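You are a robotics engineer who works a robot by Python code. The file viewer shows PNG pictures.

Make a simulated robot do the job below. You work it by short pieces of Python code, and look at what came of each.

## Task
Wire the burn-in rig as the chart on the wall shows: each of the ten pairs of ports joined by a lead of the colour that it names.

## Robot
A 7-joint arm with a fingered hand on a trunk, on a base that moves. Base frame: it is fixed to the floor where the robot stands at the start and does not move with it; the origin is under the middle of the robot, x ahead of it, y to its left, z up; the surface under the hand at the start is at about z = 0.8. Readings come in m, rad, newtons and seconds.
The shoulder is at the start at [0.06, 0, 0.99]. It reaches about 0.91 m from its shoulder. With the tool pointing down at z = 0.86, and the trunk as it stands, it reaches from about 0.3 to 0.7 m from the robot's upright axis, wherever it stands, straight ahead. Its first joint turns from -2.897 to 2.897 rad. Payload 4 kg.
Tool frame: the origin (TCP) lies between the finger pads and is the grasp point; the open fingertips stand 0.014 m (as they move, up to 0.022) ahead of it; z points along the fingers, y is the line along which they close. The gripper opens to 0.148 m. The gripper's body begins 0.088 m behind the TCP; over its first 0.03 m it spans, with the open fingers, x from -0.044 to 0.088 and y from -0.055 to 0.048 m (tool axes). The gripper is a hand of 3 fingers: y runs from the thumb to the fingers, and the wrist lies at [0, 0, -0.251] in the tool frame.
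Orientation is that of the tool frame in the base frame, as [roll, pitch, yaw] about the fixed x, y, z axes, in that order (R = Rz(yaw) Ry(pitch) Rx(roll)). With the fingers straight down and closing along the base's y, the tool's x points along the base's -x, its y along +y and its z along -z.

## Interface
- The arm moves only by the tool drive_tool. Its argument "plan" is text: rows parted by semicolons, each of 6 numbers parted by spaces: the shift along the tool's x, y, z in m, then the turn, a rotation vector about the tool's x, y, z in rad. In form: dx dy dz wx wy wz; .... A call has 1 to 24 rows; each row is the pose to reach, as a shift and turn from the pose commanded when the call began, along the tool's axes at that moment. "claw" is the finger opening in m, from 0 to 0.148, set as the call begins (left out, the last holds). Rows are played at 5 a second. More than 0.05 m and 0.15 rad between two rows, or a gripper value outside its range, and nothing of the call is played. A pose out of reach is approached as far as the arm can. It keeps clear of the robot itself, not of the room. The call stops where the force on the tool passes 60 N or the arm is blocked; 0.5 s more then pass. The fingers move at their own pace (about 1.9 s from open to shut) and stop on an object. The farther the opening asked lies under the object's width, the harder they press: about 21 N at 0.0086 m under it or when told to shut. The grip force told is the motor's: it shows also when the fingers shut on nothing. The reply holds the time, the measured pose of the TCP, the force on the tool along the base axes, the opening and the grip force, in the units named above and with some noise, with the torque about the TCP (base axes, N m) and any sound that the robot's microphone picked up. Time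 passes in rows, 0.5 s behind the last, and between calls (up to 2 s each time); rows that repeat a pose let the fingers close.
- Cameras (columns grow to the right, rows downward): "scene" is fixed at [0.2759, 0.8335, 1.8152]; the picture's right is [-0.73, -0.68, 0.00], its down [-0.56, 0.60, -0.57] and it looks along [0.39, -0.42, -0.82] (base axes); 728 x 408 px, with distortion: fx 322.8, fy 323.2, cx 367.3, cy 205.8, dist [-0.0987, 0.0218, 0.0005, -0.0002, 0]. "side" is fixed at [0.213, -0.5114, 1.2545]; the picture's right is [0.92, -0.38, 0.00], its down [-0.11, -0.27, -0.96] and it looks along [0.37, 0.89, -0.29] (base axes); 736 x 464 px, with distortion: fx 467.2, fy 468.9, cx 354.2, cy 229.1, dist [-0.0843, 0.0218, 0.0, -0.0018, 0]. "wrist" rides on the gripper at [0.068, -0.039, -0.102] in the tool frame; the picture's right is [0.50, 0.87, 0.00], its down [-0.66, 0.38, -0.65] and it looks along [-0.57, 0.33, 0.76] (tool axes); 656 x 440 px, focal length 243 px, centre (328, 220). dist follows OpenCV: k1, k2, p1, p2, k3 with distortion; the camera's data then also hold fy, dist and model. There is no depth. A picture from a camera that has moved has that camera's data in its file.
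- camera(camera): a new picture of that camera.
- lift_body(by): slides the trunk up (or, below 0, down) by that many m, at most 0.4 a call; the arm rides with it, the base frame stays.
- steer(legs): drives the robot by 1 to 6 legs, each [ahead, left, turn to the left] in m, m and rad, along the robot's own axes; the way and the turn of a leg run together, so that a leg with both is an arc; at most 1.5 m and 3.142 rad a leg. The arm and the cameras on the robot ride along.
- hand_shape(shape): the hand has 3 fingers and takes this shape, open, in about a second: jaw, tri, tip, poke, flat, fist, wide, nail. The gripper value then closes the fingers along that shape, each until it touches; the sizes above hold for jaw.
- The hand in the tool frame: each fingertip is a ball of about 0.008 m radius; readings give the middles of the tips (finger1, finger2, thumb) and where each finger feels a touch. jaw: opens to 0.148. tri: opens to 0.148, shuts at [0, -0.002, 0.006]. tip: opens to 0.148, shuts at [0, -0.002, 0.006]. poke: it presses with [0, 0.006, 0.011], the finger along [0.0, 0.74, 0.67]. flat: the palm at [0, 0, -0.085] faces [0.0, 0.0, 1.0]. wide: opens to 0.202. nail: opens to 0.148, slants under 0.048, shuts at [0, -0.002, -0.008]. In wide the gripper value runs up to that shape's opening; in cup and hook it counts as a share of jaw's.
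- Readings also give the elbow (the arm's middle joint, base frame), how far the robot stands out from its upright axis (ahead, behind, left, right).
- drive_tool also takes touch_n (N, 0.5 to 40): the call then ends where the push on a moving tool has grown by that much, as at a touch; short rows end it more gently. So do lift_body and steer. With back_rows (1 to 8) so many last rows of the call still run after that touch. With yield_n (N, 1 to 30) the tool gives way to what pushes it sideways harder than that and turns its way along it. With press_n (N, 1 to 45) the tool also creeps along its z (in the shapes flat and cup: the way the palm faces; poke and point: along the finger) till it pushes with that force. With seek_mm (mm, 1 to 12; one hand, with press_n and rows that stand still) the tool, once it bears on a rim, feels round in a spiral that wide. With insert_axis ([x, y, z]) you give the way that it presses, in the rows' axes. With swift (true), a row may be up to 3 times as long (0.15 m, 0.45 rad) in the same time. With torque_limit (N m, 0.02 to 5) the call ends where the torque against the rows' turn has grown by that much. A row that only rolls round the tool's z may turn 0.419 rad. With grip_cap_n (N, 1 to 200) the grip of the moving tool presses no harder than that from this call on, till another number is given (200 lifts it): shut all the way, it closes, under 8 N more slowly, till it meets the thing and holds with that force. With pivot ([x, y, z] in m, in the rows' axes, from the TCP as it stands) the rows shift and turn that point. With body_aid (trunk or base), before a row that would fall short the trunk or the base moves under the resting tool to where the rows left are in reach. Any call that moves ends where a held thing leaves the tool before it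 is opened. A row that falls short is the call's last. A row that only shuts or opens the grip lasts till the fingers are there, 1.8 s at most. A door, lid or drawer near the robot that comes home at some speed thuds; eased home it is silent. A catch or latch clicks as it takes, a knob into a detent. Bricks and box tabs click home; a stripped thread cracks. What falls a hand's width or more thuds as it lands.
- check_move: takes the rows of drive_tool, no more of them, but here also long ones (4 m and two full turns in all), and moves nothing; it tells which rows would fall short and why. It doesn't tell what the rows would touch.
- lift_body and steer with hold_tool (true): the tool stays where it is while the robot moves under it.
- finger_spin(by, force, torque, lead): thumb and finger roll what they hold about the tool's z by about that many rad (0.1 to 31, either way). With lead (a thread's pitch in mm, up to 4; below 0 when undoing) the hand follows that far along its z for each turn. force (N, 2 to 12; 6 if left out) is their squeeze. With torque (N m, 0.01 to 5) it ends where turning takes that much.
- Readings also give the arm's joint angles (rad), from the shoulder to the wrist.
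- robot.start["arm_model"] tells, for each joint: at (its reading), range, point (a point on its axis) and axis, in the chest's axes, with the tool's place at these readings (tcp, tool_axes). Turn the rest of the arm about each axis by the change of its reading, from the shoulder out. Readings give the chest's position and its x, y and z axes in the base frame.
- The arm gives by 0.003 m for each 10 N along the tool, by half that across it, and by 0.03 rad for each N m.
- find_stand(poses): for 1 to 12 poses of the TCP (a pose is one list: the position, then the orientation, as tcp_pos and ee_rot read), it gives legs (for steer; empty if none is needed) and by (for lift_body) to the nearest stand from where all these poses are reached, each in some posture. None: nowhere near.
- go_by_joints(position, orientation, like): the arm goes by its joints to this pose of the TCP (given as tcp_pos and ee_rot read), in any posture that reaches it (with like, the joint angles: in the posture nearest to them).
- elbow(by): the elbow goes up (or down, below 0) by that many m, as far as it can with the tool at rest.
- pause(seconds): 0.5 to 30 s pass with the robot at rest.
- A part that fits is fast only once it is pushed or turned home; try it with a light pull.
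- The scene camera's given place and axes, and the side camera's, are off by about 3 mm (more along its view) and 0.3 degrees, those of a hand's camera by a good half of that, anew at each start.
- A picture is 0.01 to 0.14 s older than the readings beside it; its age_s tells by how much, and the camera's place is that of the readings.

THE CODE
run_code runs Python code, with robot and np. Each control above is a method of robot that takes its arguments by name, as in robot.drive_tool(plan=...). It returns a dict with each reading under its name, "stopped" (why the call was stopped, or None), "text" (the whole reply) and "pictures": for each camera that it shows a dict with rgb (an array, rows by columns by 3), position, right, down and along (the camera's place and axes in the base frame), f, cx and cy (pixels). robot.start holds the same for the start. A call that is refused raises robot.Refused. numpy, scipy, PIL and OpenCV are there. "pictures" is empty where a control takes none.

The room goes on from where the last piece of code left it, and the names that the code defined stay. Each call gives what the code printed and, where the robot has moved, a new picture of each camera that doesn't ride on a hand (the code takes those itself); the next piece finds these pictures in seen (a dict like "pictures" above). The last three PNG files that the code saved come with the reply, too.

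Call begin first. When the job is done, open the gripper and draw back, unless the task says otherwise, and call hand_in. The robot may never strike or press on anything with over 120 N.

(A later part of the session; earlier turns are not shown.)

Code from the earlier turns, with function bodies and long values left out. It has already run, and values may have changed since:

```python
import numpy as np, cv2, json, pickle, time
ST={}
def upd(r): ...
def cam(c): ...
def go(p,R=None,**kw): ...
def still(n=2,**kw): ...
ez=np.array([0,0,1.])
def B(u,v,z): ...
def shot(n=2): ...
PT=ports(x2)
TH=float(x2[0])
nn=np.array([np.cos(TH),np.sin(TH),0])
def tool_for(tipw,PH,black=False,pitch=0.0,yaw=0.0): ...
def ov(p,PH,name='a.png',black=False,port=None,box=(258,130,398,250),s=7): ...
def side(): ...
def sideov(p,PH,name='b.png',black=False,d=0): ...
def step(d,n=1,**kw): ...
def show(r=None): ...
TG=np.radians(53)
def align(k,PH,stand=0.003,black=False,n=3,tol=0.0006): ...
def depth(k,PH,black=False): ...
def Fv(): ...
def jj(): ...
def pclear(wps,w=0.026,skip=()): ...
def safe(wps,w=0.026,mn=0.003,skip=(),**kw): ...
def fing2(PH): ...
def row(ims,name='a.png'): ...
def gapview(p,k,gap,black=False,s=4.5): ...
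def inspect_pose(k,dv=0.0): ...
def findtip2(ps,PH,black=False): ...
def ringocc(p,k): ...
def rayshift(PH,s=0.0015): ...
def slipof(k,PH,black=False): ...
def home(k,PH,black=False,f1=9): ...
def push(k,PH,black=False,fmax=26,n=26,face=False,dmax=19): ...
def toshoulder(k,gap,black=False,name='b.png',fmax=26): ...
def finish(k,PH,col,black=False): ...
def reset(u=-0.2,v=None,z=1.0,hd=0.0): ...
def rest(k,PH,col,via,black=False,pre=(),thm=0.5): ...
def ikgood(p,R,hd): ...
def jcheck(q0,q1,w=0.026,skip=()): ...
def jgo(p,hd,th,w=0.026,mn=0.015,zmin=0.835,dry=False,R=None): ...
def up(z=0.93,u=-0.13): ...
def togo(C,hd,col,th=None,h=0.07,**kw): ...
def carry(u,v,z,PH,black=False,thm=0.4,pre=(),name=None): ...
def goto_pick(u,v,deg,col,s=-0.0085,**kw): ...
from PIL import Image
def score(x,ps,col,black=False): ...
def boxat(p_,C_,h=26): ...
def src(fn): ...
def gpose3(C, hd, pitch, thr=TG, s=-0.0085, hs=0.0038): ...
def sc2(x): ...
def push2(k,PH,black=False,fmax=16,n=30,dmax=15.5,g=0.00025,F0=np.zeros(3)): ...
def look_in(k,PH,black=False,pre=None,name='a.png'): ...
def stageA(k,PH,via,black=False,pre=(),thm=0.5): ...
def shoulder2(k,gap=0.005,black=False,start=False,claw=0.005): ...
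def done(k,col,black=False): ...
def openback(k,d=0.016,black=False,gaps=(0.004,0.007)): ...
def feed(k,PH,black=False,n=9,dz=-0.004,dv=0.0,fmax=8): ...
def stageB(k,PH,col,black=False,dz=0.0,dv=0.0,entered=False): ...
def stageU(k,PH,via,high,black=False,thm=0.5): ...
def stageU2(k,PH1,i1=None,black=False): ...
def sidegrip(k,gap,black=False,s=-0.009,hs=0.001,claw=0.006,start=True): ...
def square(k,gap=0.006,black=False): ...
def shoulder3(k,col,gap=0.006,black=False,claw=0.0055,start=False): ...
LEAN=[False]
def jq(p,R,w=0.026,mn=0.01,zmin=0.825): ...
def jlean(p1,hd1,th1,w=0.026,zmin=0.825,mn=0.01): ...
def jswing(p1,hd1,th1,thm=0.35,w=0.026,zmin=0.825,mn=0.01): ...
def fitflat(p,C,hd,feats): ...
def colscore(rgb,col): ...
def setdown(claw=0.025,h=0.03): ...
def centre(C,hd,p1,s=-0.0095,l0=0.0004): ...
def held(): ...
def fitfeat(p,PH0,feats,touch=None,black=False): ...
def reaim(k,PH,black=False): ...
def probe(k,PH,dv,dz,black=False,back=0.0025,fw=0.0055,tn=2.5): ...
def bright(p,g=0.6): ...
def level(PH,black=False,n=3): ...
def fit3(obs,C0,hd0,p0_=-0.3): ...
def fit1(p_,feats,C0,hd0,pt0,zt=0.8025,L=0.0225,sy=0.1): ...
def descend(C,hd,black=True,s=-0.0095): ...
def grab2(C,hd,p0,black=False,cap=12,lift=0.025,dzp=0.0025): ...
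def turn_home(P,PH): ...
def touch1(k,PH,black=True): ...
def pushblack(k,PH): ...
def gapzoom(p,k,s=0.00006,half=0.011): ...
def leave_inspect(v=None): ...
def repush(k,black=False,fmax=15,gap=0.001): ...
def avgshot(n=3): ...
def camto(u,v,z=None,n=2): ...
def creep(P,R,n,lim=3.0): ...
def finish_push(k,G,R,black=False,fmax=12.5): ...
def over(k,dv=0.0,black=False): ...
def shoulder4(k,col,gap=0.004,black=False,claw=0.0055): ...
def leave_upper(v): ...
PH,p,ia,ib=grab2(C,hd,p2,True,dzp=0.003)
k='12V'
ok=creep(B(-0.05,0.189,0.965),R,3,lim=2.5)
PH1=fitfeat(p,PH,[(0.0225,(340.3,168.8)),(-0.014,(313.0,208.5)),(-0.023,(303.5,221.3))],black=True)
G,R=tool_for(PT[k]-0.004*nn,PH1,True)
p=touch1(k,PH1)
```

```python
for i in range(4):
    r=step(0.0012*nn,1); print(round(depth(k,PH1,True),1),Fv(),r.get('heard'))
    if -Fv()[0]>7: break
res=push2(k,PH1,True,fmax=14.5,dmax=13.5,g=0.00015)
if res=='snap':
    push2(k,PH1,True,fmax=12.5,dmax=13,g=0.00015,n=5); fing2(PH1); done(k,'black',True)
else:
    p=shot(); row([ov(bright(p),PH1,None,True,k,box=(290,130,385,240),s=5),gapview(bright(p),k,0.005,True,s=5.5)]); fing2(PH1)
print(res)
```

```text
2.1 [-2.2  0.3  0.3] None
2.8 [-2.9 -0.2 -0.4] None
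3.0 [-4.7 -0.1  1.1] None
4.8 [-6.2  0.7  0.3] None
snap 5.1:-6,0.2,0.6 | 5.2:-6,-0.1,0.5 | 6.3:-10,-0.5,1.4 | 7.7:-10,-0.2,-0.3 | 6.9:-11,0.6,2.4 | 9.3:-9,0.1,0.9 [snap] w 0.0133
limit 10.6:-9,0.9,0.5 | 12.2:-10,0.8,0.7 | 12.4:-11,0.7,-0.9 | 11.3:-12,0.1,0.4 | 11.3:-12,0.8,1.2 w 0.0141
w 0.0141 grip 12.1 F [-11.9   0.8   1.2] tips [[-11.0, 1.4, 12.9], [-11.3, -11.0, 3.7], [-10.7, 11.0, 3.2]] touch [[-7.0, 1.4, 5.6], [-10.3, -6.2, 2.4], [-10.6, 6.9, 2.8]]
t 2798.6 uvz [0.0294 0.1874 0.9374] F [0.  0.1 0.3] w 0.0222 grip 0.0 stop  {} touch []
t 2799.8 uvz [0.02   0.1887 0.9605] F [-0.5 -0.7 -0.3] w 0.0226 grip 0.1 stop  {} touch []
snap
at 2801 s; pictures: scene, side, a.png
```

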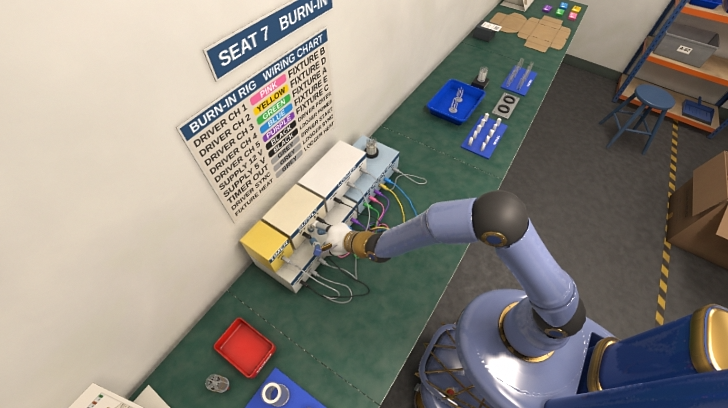

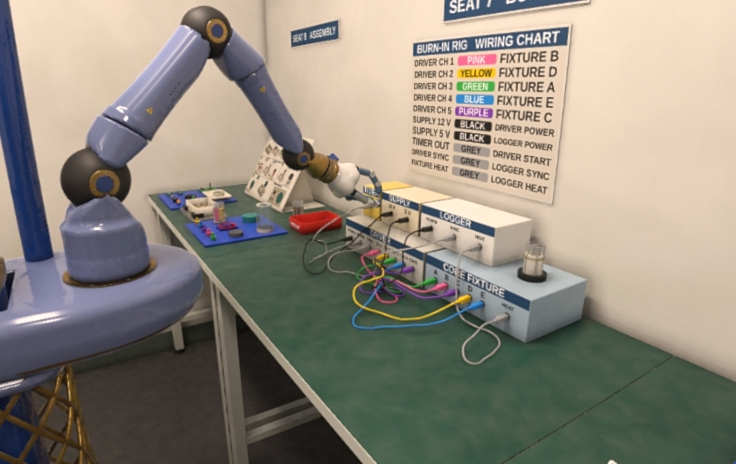

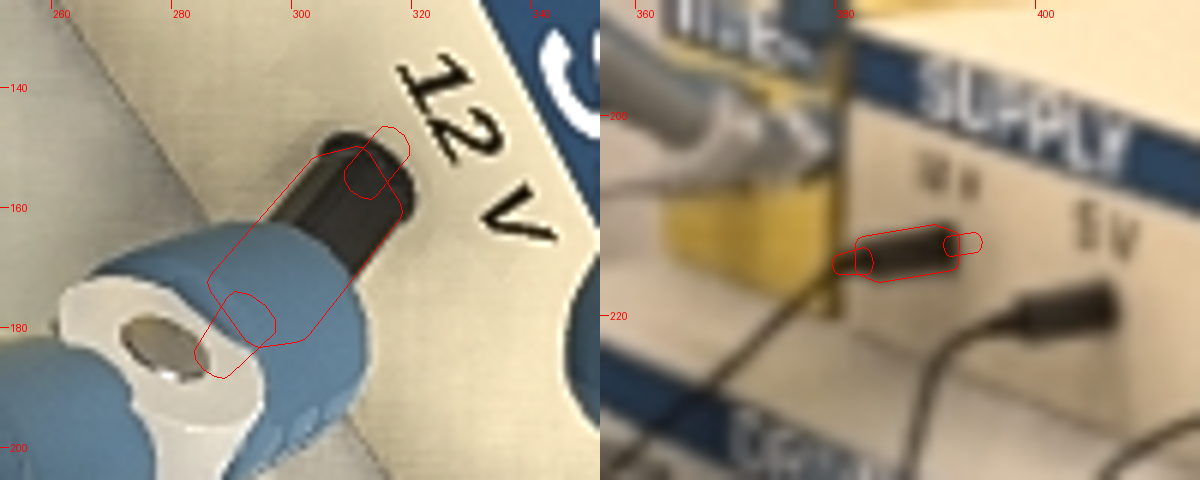

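```python
still(1,grip_cap_n=200)
P_,R=inspect_pose('12V',0.01); P_=P_+0.01*ez
wps=[(B(-0.06,0.19,1.01),ST['R']),(P_+0.03*ez-0.03*nn,R),(P_,R)]
print(pclear(wps,0.023,()))
safe(wps,w=0.023,mn=0.004); jj()
pa=camto(0.058,0.20)
i1=[gapzoom(pa,kk,s=0.00007) for kk in ('TOUT','12V','5V')]
Image.fromarray(bright(pa)['rgb']).resize((1312,880)).save('b.png')
pa=camto(0.058,-0.04)
row(i1+[gapzoom(pa,kk,s=0.00007) for kk in ('LPOW','LSYNC','LHEAT')],'a.png')
Image.fromarray(bright(pa)['rgb']).resize((1312,880)).save('c.png'); jj()
```

```text
(0.0338, 'upper', 3)
q [-0.602, 1.124, -1.107, 1.002, 1.0, 1.262, 1.833] elbow [-0.37  0.25  1.23]
cam [0.0573 0.1993 1.0936] [-0.2 -0.   0.1]
cam [ 0.0574 -0.0397  1.0946] [-0.1  0.2  0. ]
q [-0.175, 1.112, -1.049, 0.965, 1.025, 1.286, 1.45] elbow [-0.33  0.12  1.24]
at 2815 s; pictures: scene, side, b.png, a.png, c.png
```

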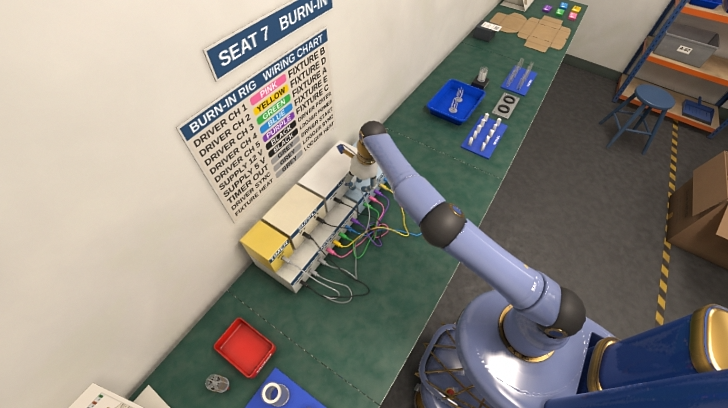

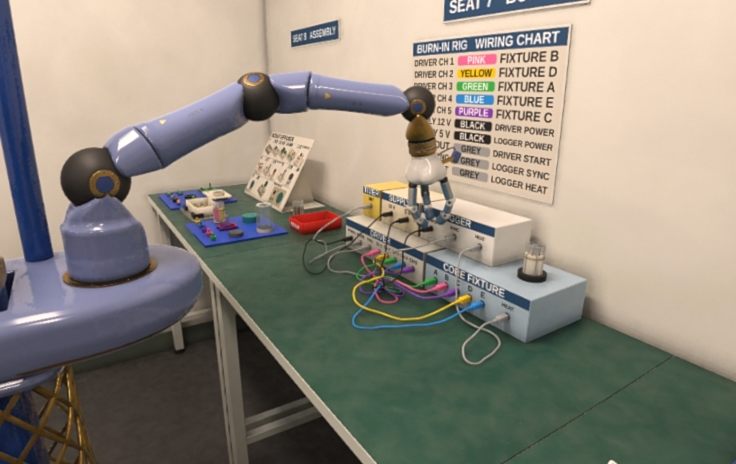

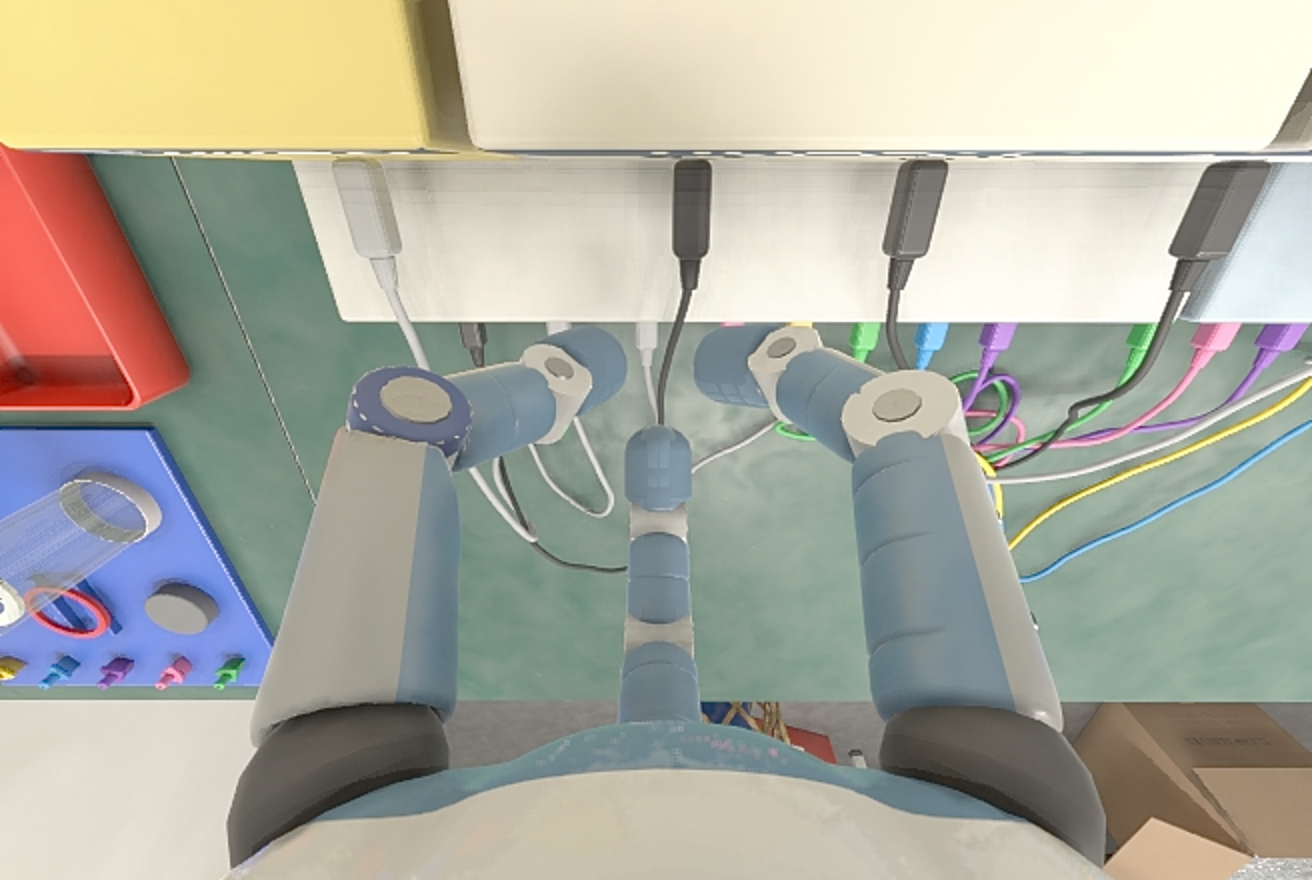

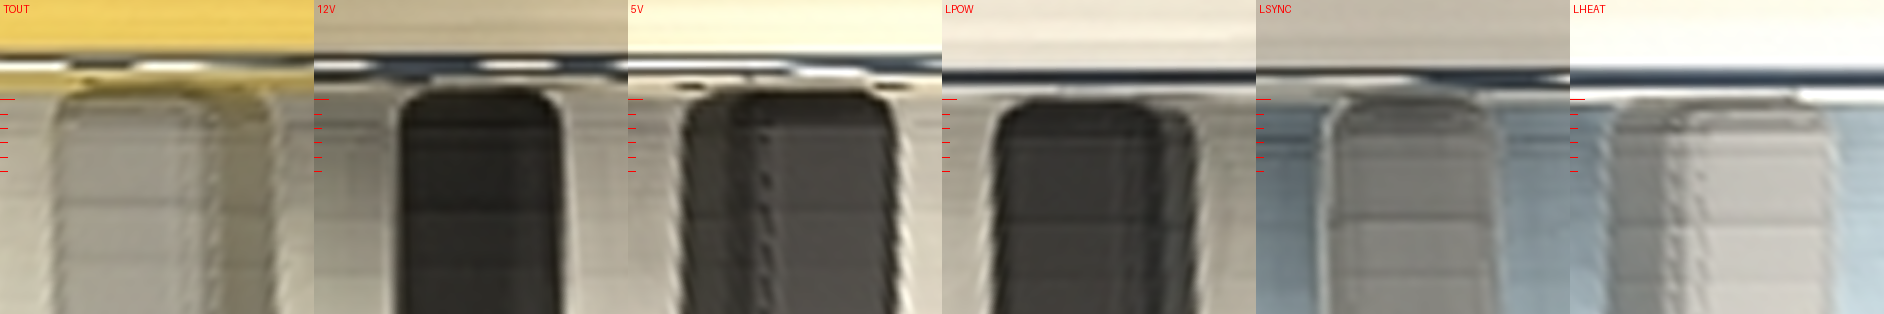

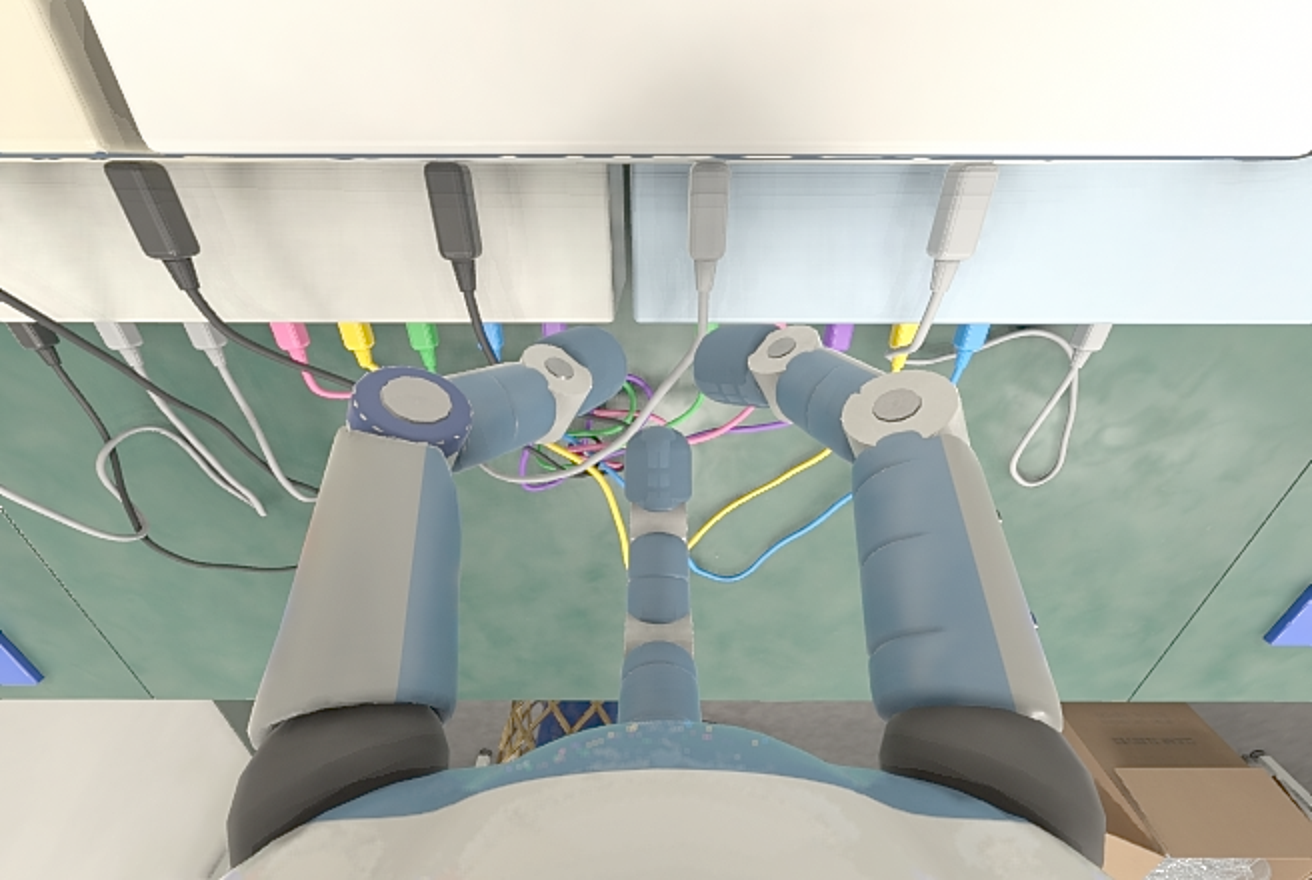

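```python
pa=camto(-0.002,-0.17,1.075); i3=[gapzoom(pa,kk,s=0.00009) for kk in ('A','B','C','D','E','FHEAT')]
pa=camto(-0.002,0.03,1.075); i2=[gapzoom(pa,kk,s=0.00009) for kk in ('CH2','CH3','CH4','CH5')]
Image.fromarray(bright(pa)['rgb']).resize((1312,880)).save('c.png')
pa=camto(-0.002,0.235,1.075); i1=[gapzoom(pa,kk,s=0.00009) for kk in ('DPOW','DSTART','DSYNC','CH1')]
row(i1+i2[:3],'a.png'); row(i2[3:]+i3,'b.png'); jj()
```

```text
cam [-0.003  -0.1676  1.0751] [ 0.  -0.1  0. ]
cam [-0.0007  0.0293  1.0744] [-0.4  0.   0. ]
cam [-0.0044  0.2345  1.0755] [-0.1 -0.1 -0.1]
q [-0.86, 1.035, -1.143, 1.386, 1.016, 1.114, 1.756] elbow [-0.42  0.31  1.27]
at 2831 s; pictures: scene, side, c.png, a.png, b.png
```

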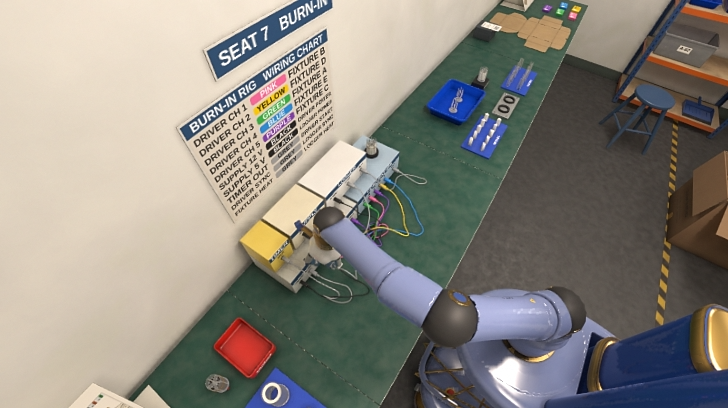

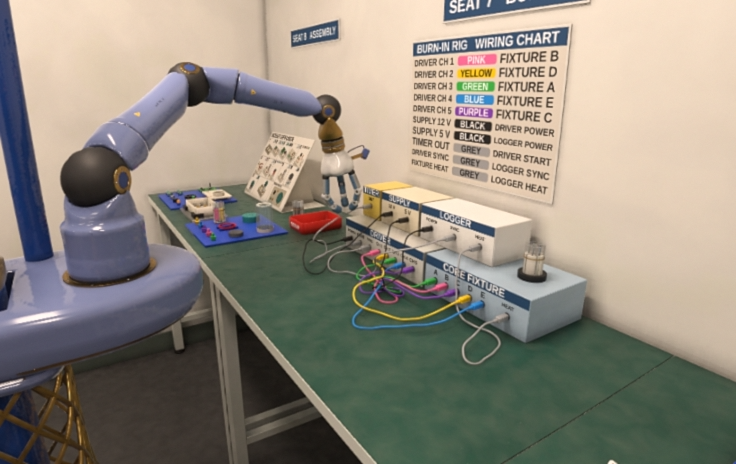

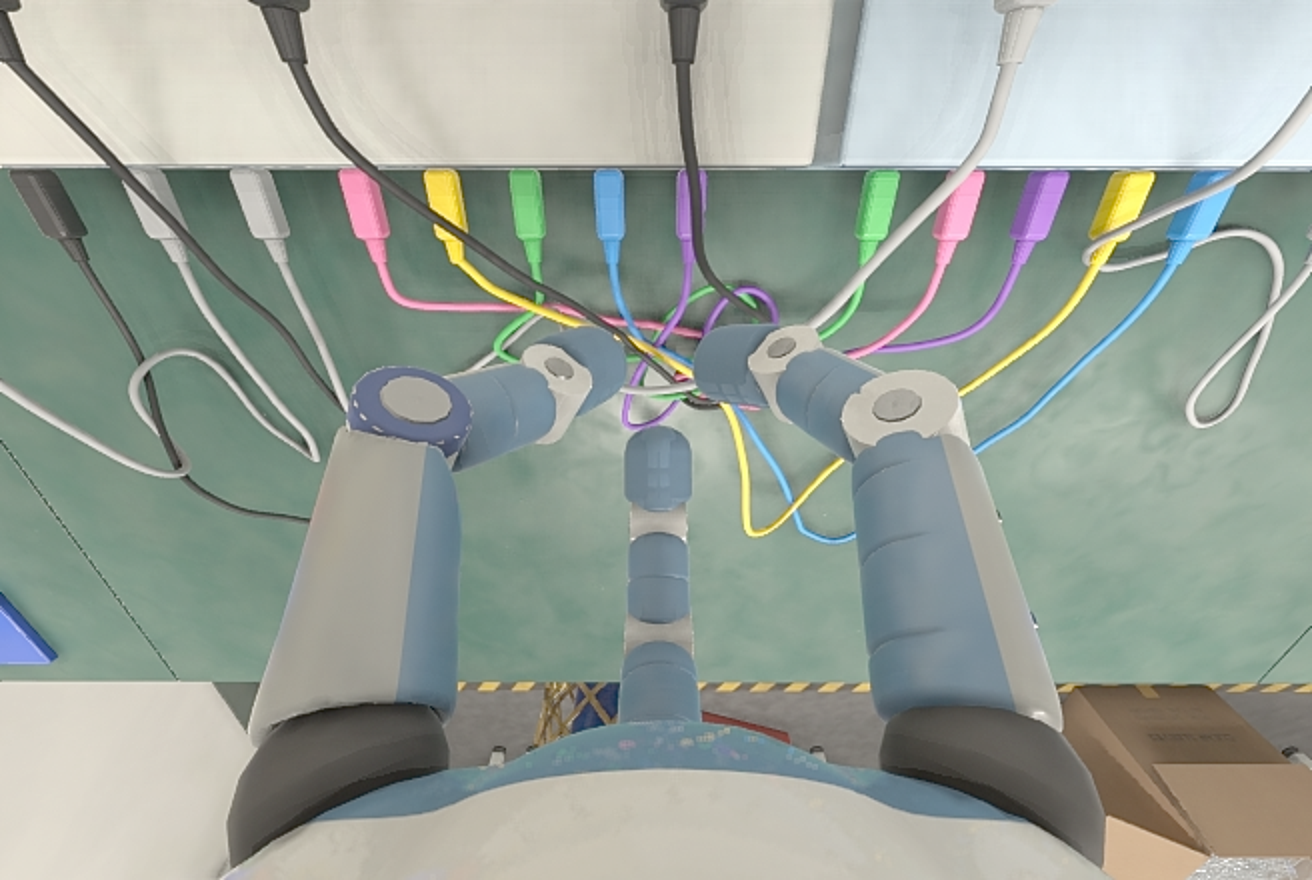

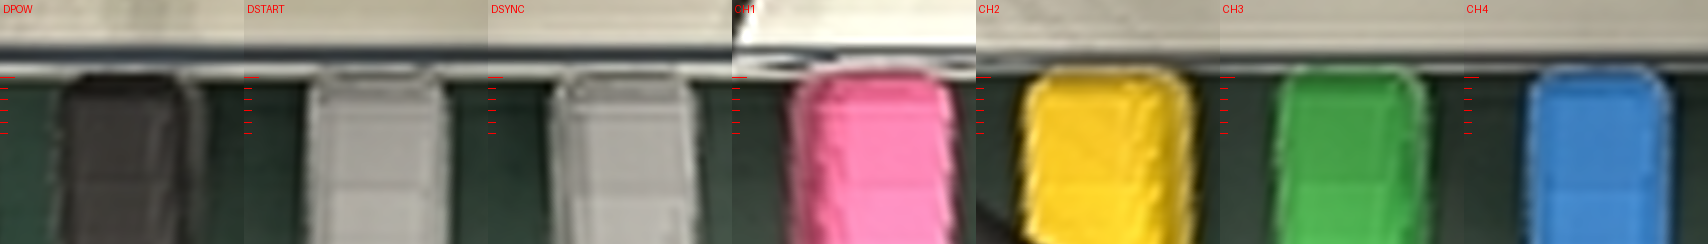

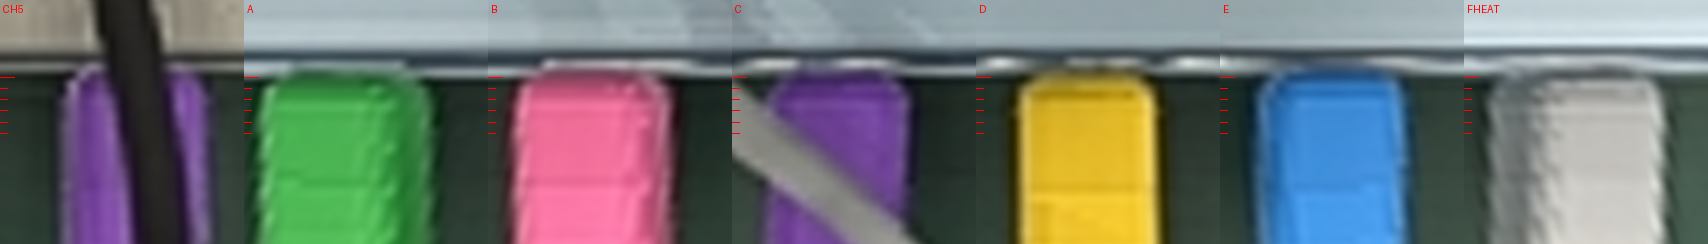

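```python
safe([(ST['p']+0.07*ez-0.08*nn,ST['R'])],w=0.023,mn=0.004)
jswing(B(-0.22,0.20,1.10),TH,TG); jj()
still(10,claw=0.12); show()
upd(robot.pause(seconds=5))
sc=cam('scene'); b=side()
s0=robot.start['pictures']
Image.fromarray(np.vstack([s0['scene']['rgb'],sc['rgb']])).resize((1092,1224)).save('a.png')
Image.fromarray(b['rgb'][20:375,285:600]).resize((1103,1243),Image.BICUBIC).save('b.png')
Image.fromarray(np.vstack([s0['side']['rgb'],b['rgb']])).resize((1104,1392)).save('c.png')
```

```text
q [-0.403, -0.166, 0.012, 2.484, 1.401, -0.337, -0.077] elbow [-0.66  0.09  1.45]
t 2840.3 uvz [-0.2192  0.2002  1.0997] F [ 0.1  0.  -0.1] w 0.1191 grip 0.0 stop  {} touch []
at 2845 s; pictures: scene, side, a.png, b.png, c.png
```

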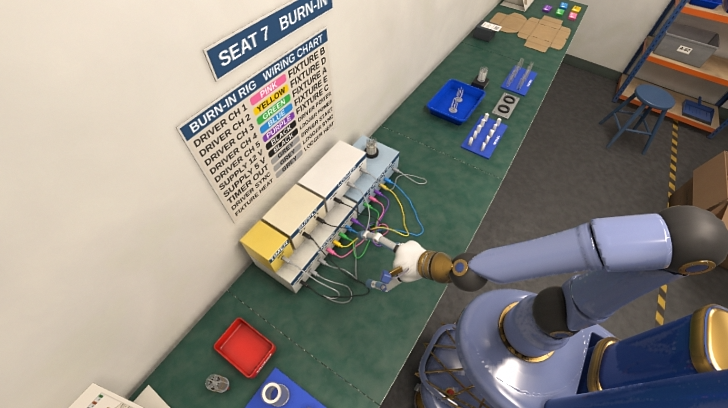

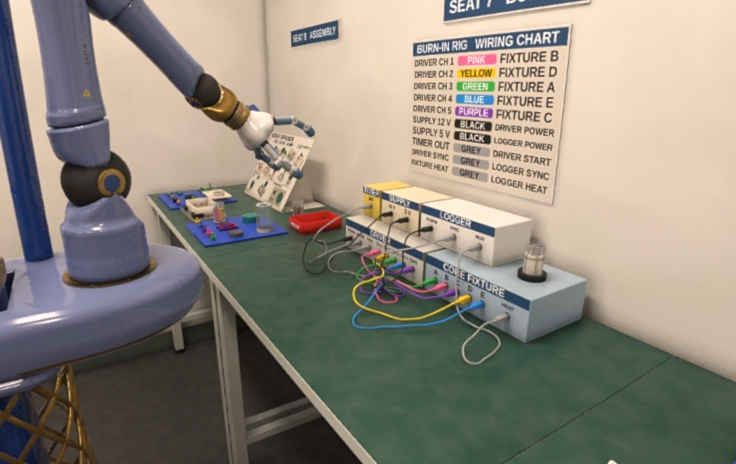

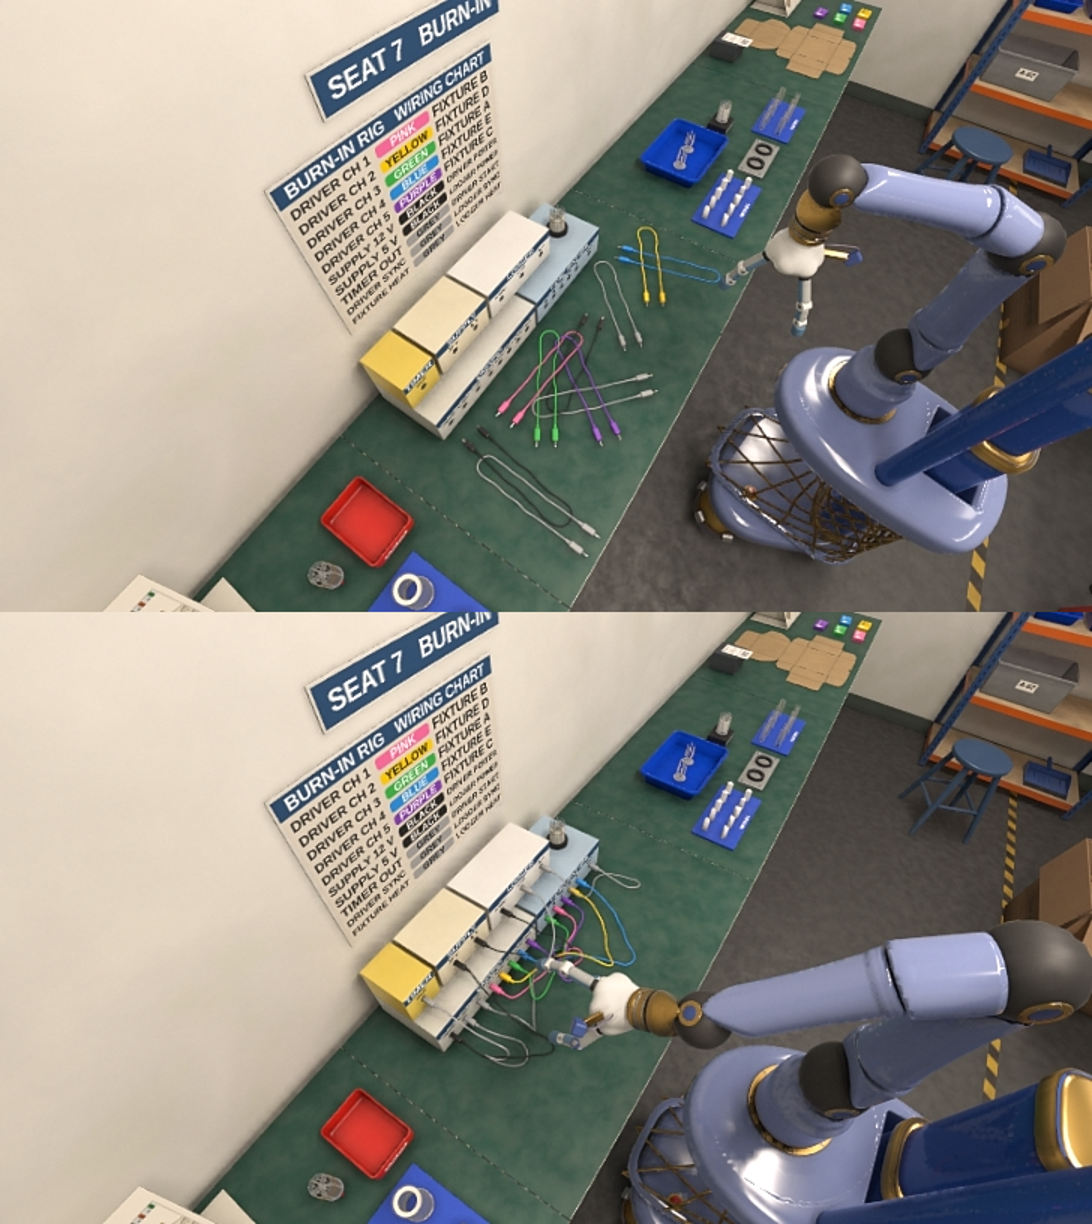

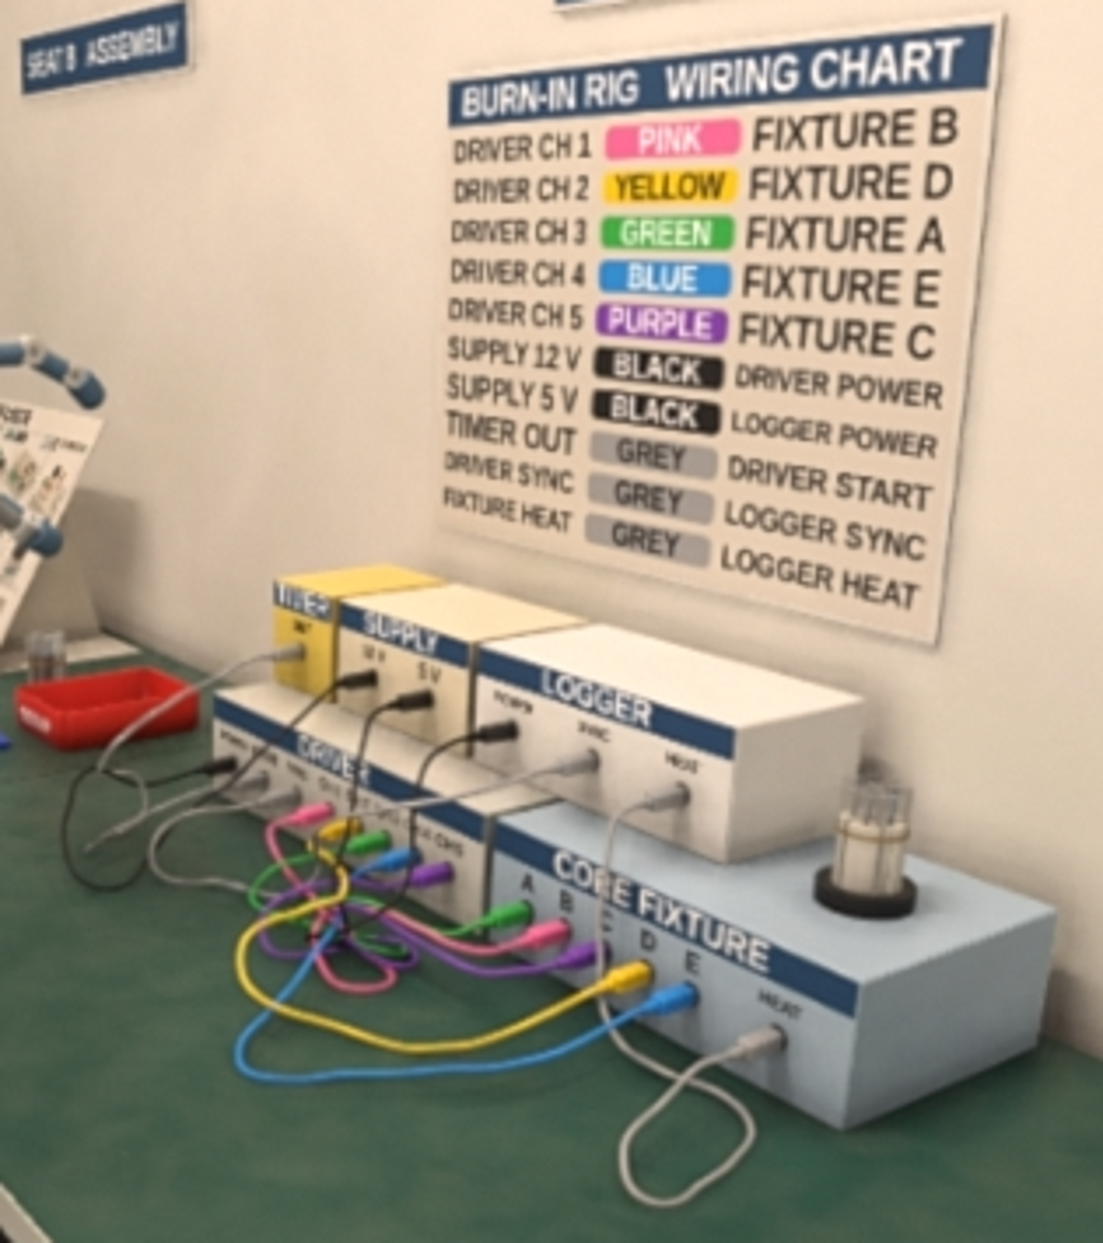

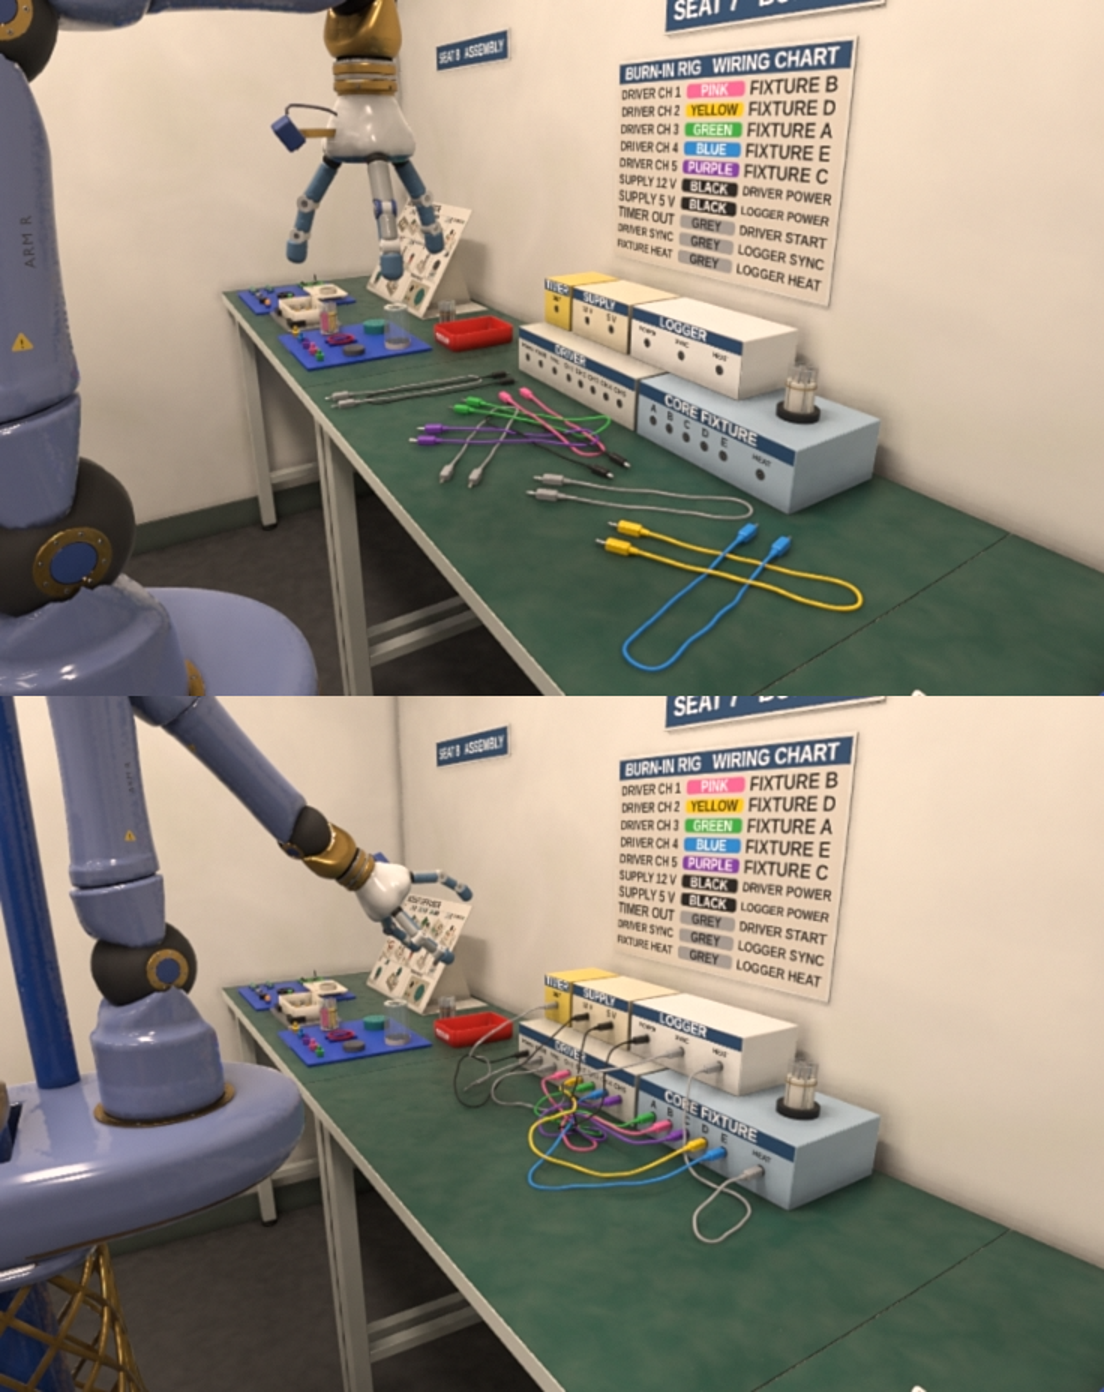

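Request:
hand_in()

```text
Handed in.
```

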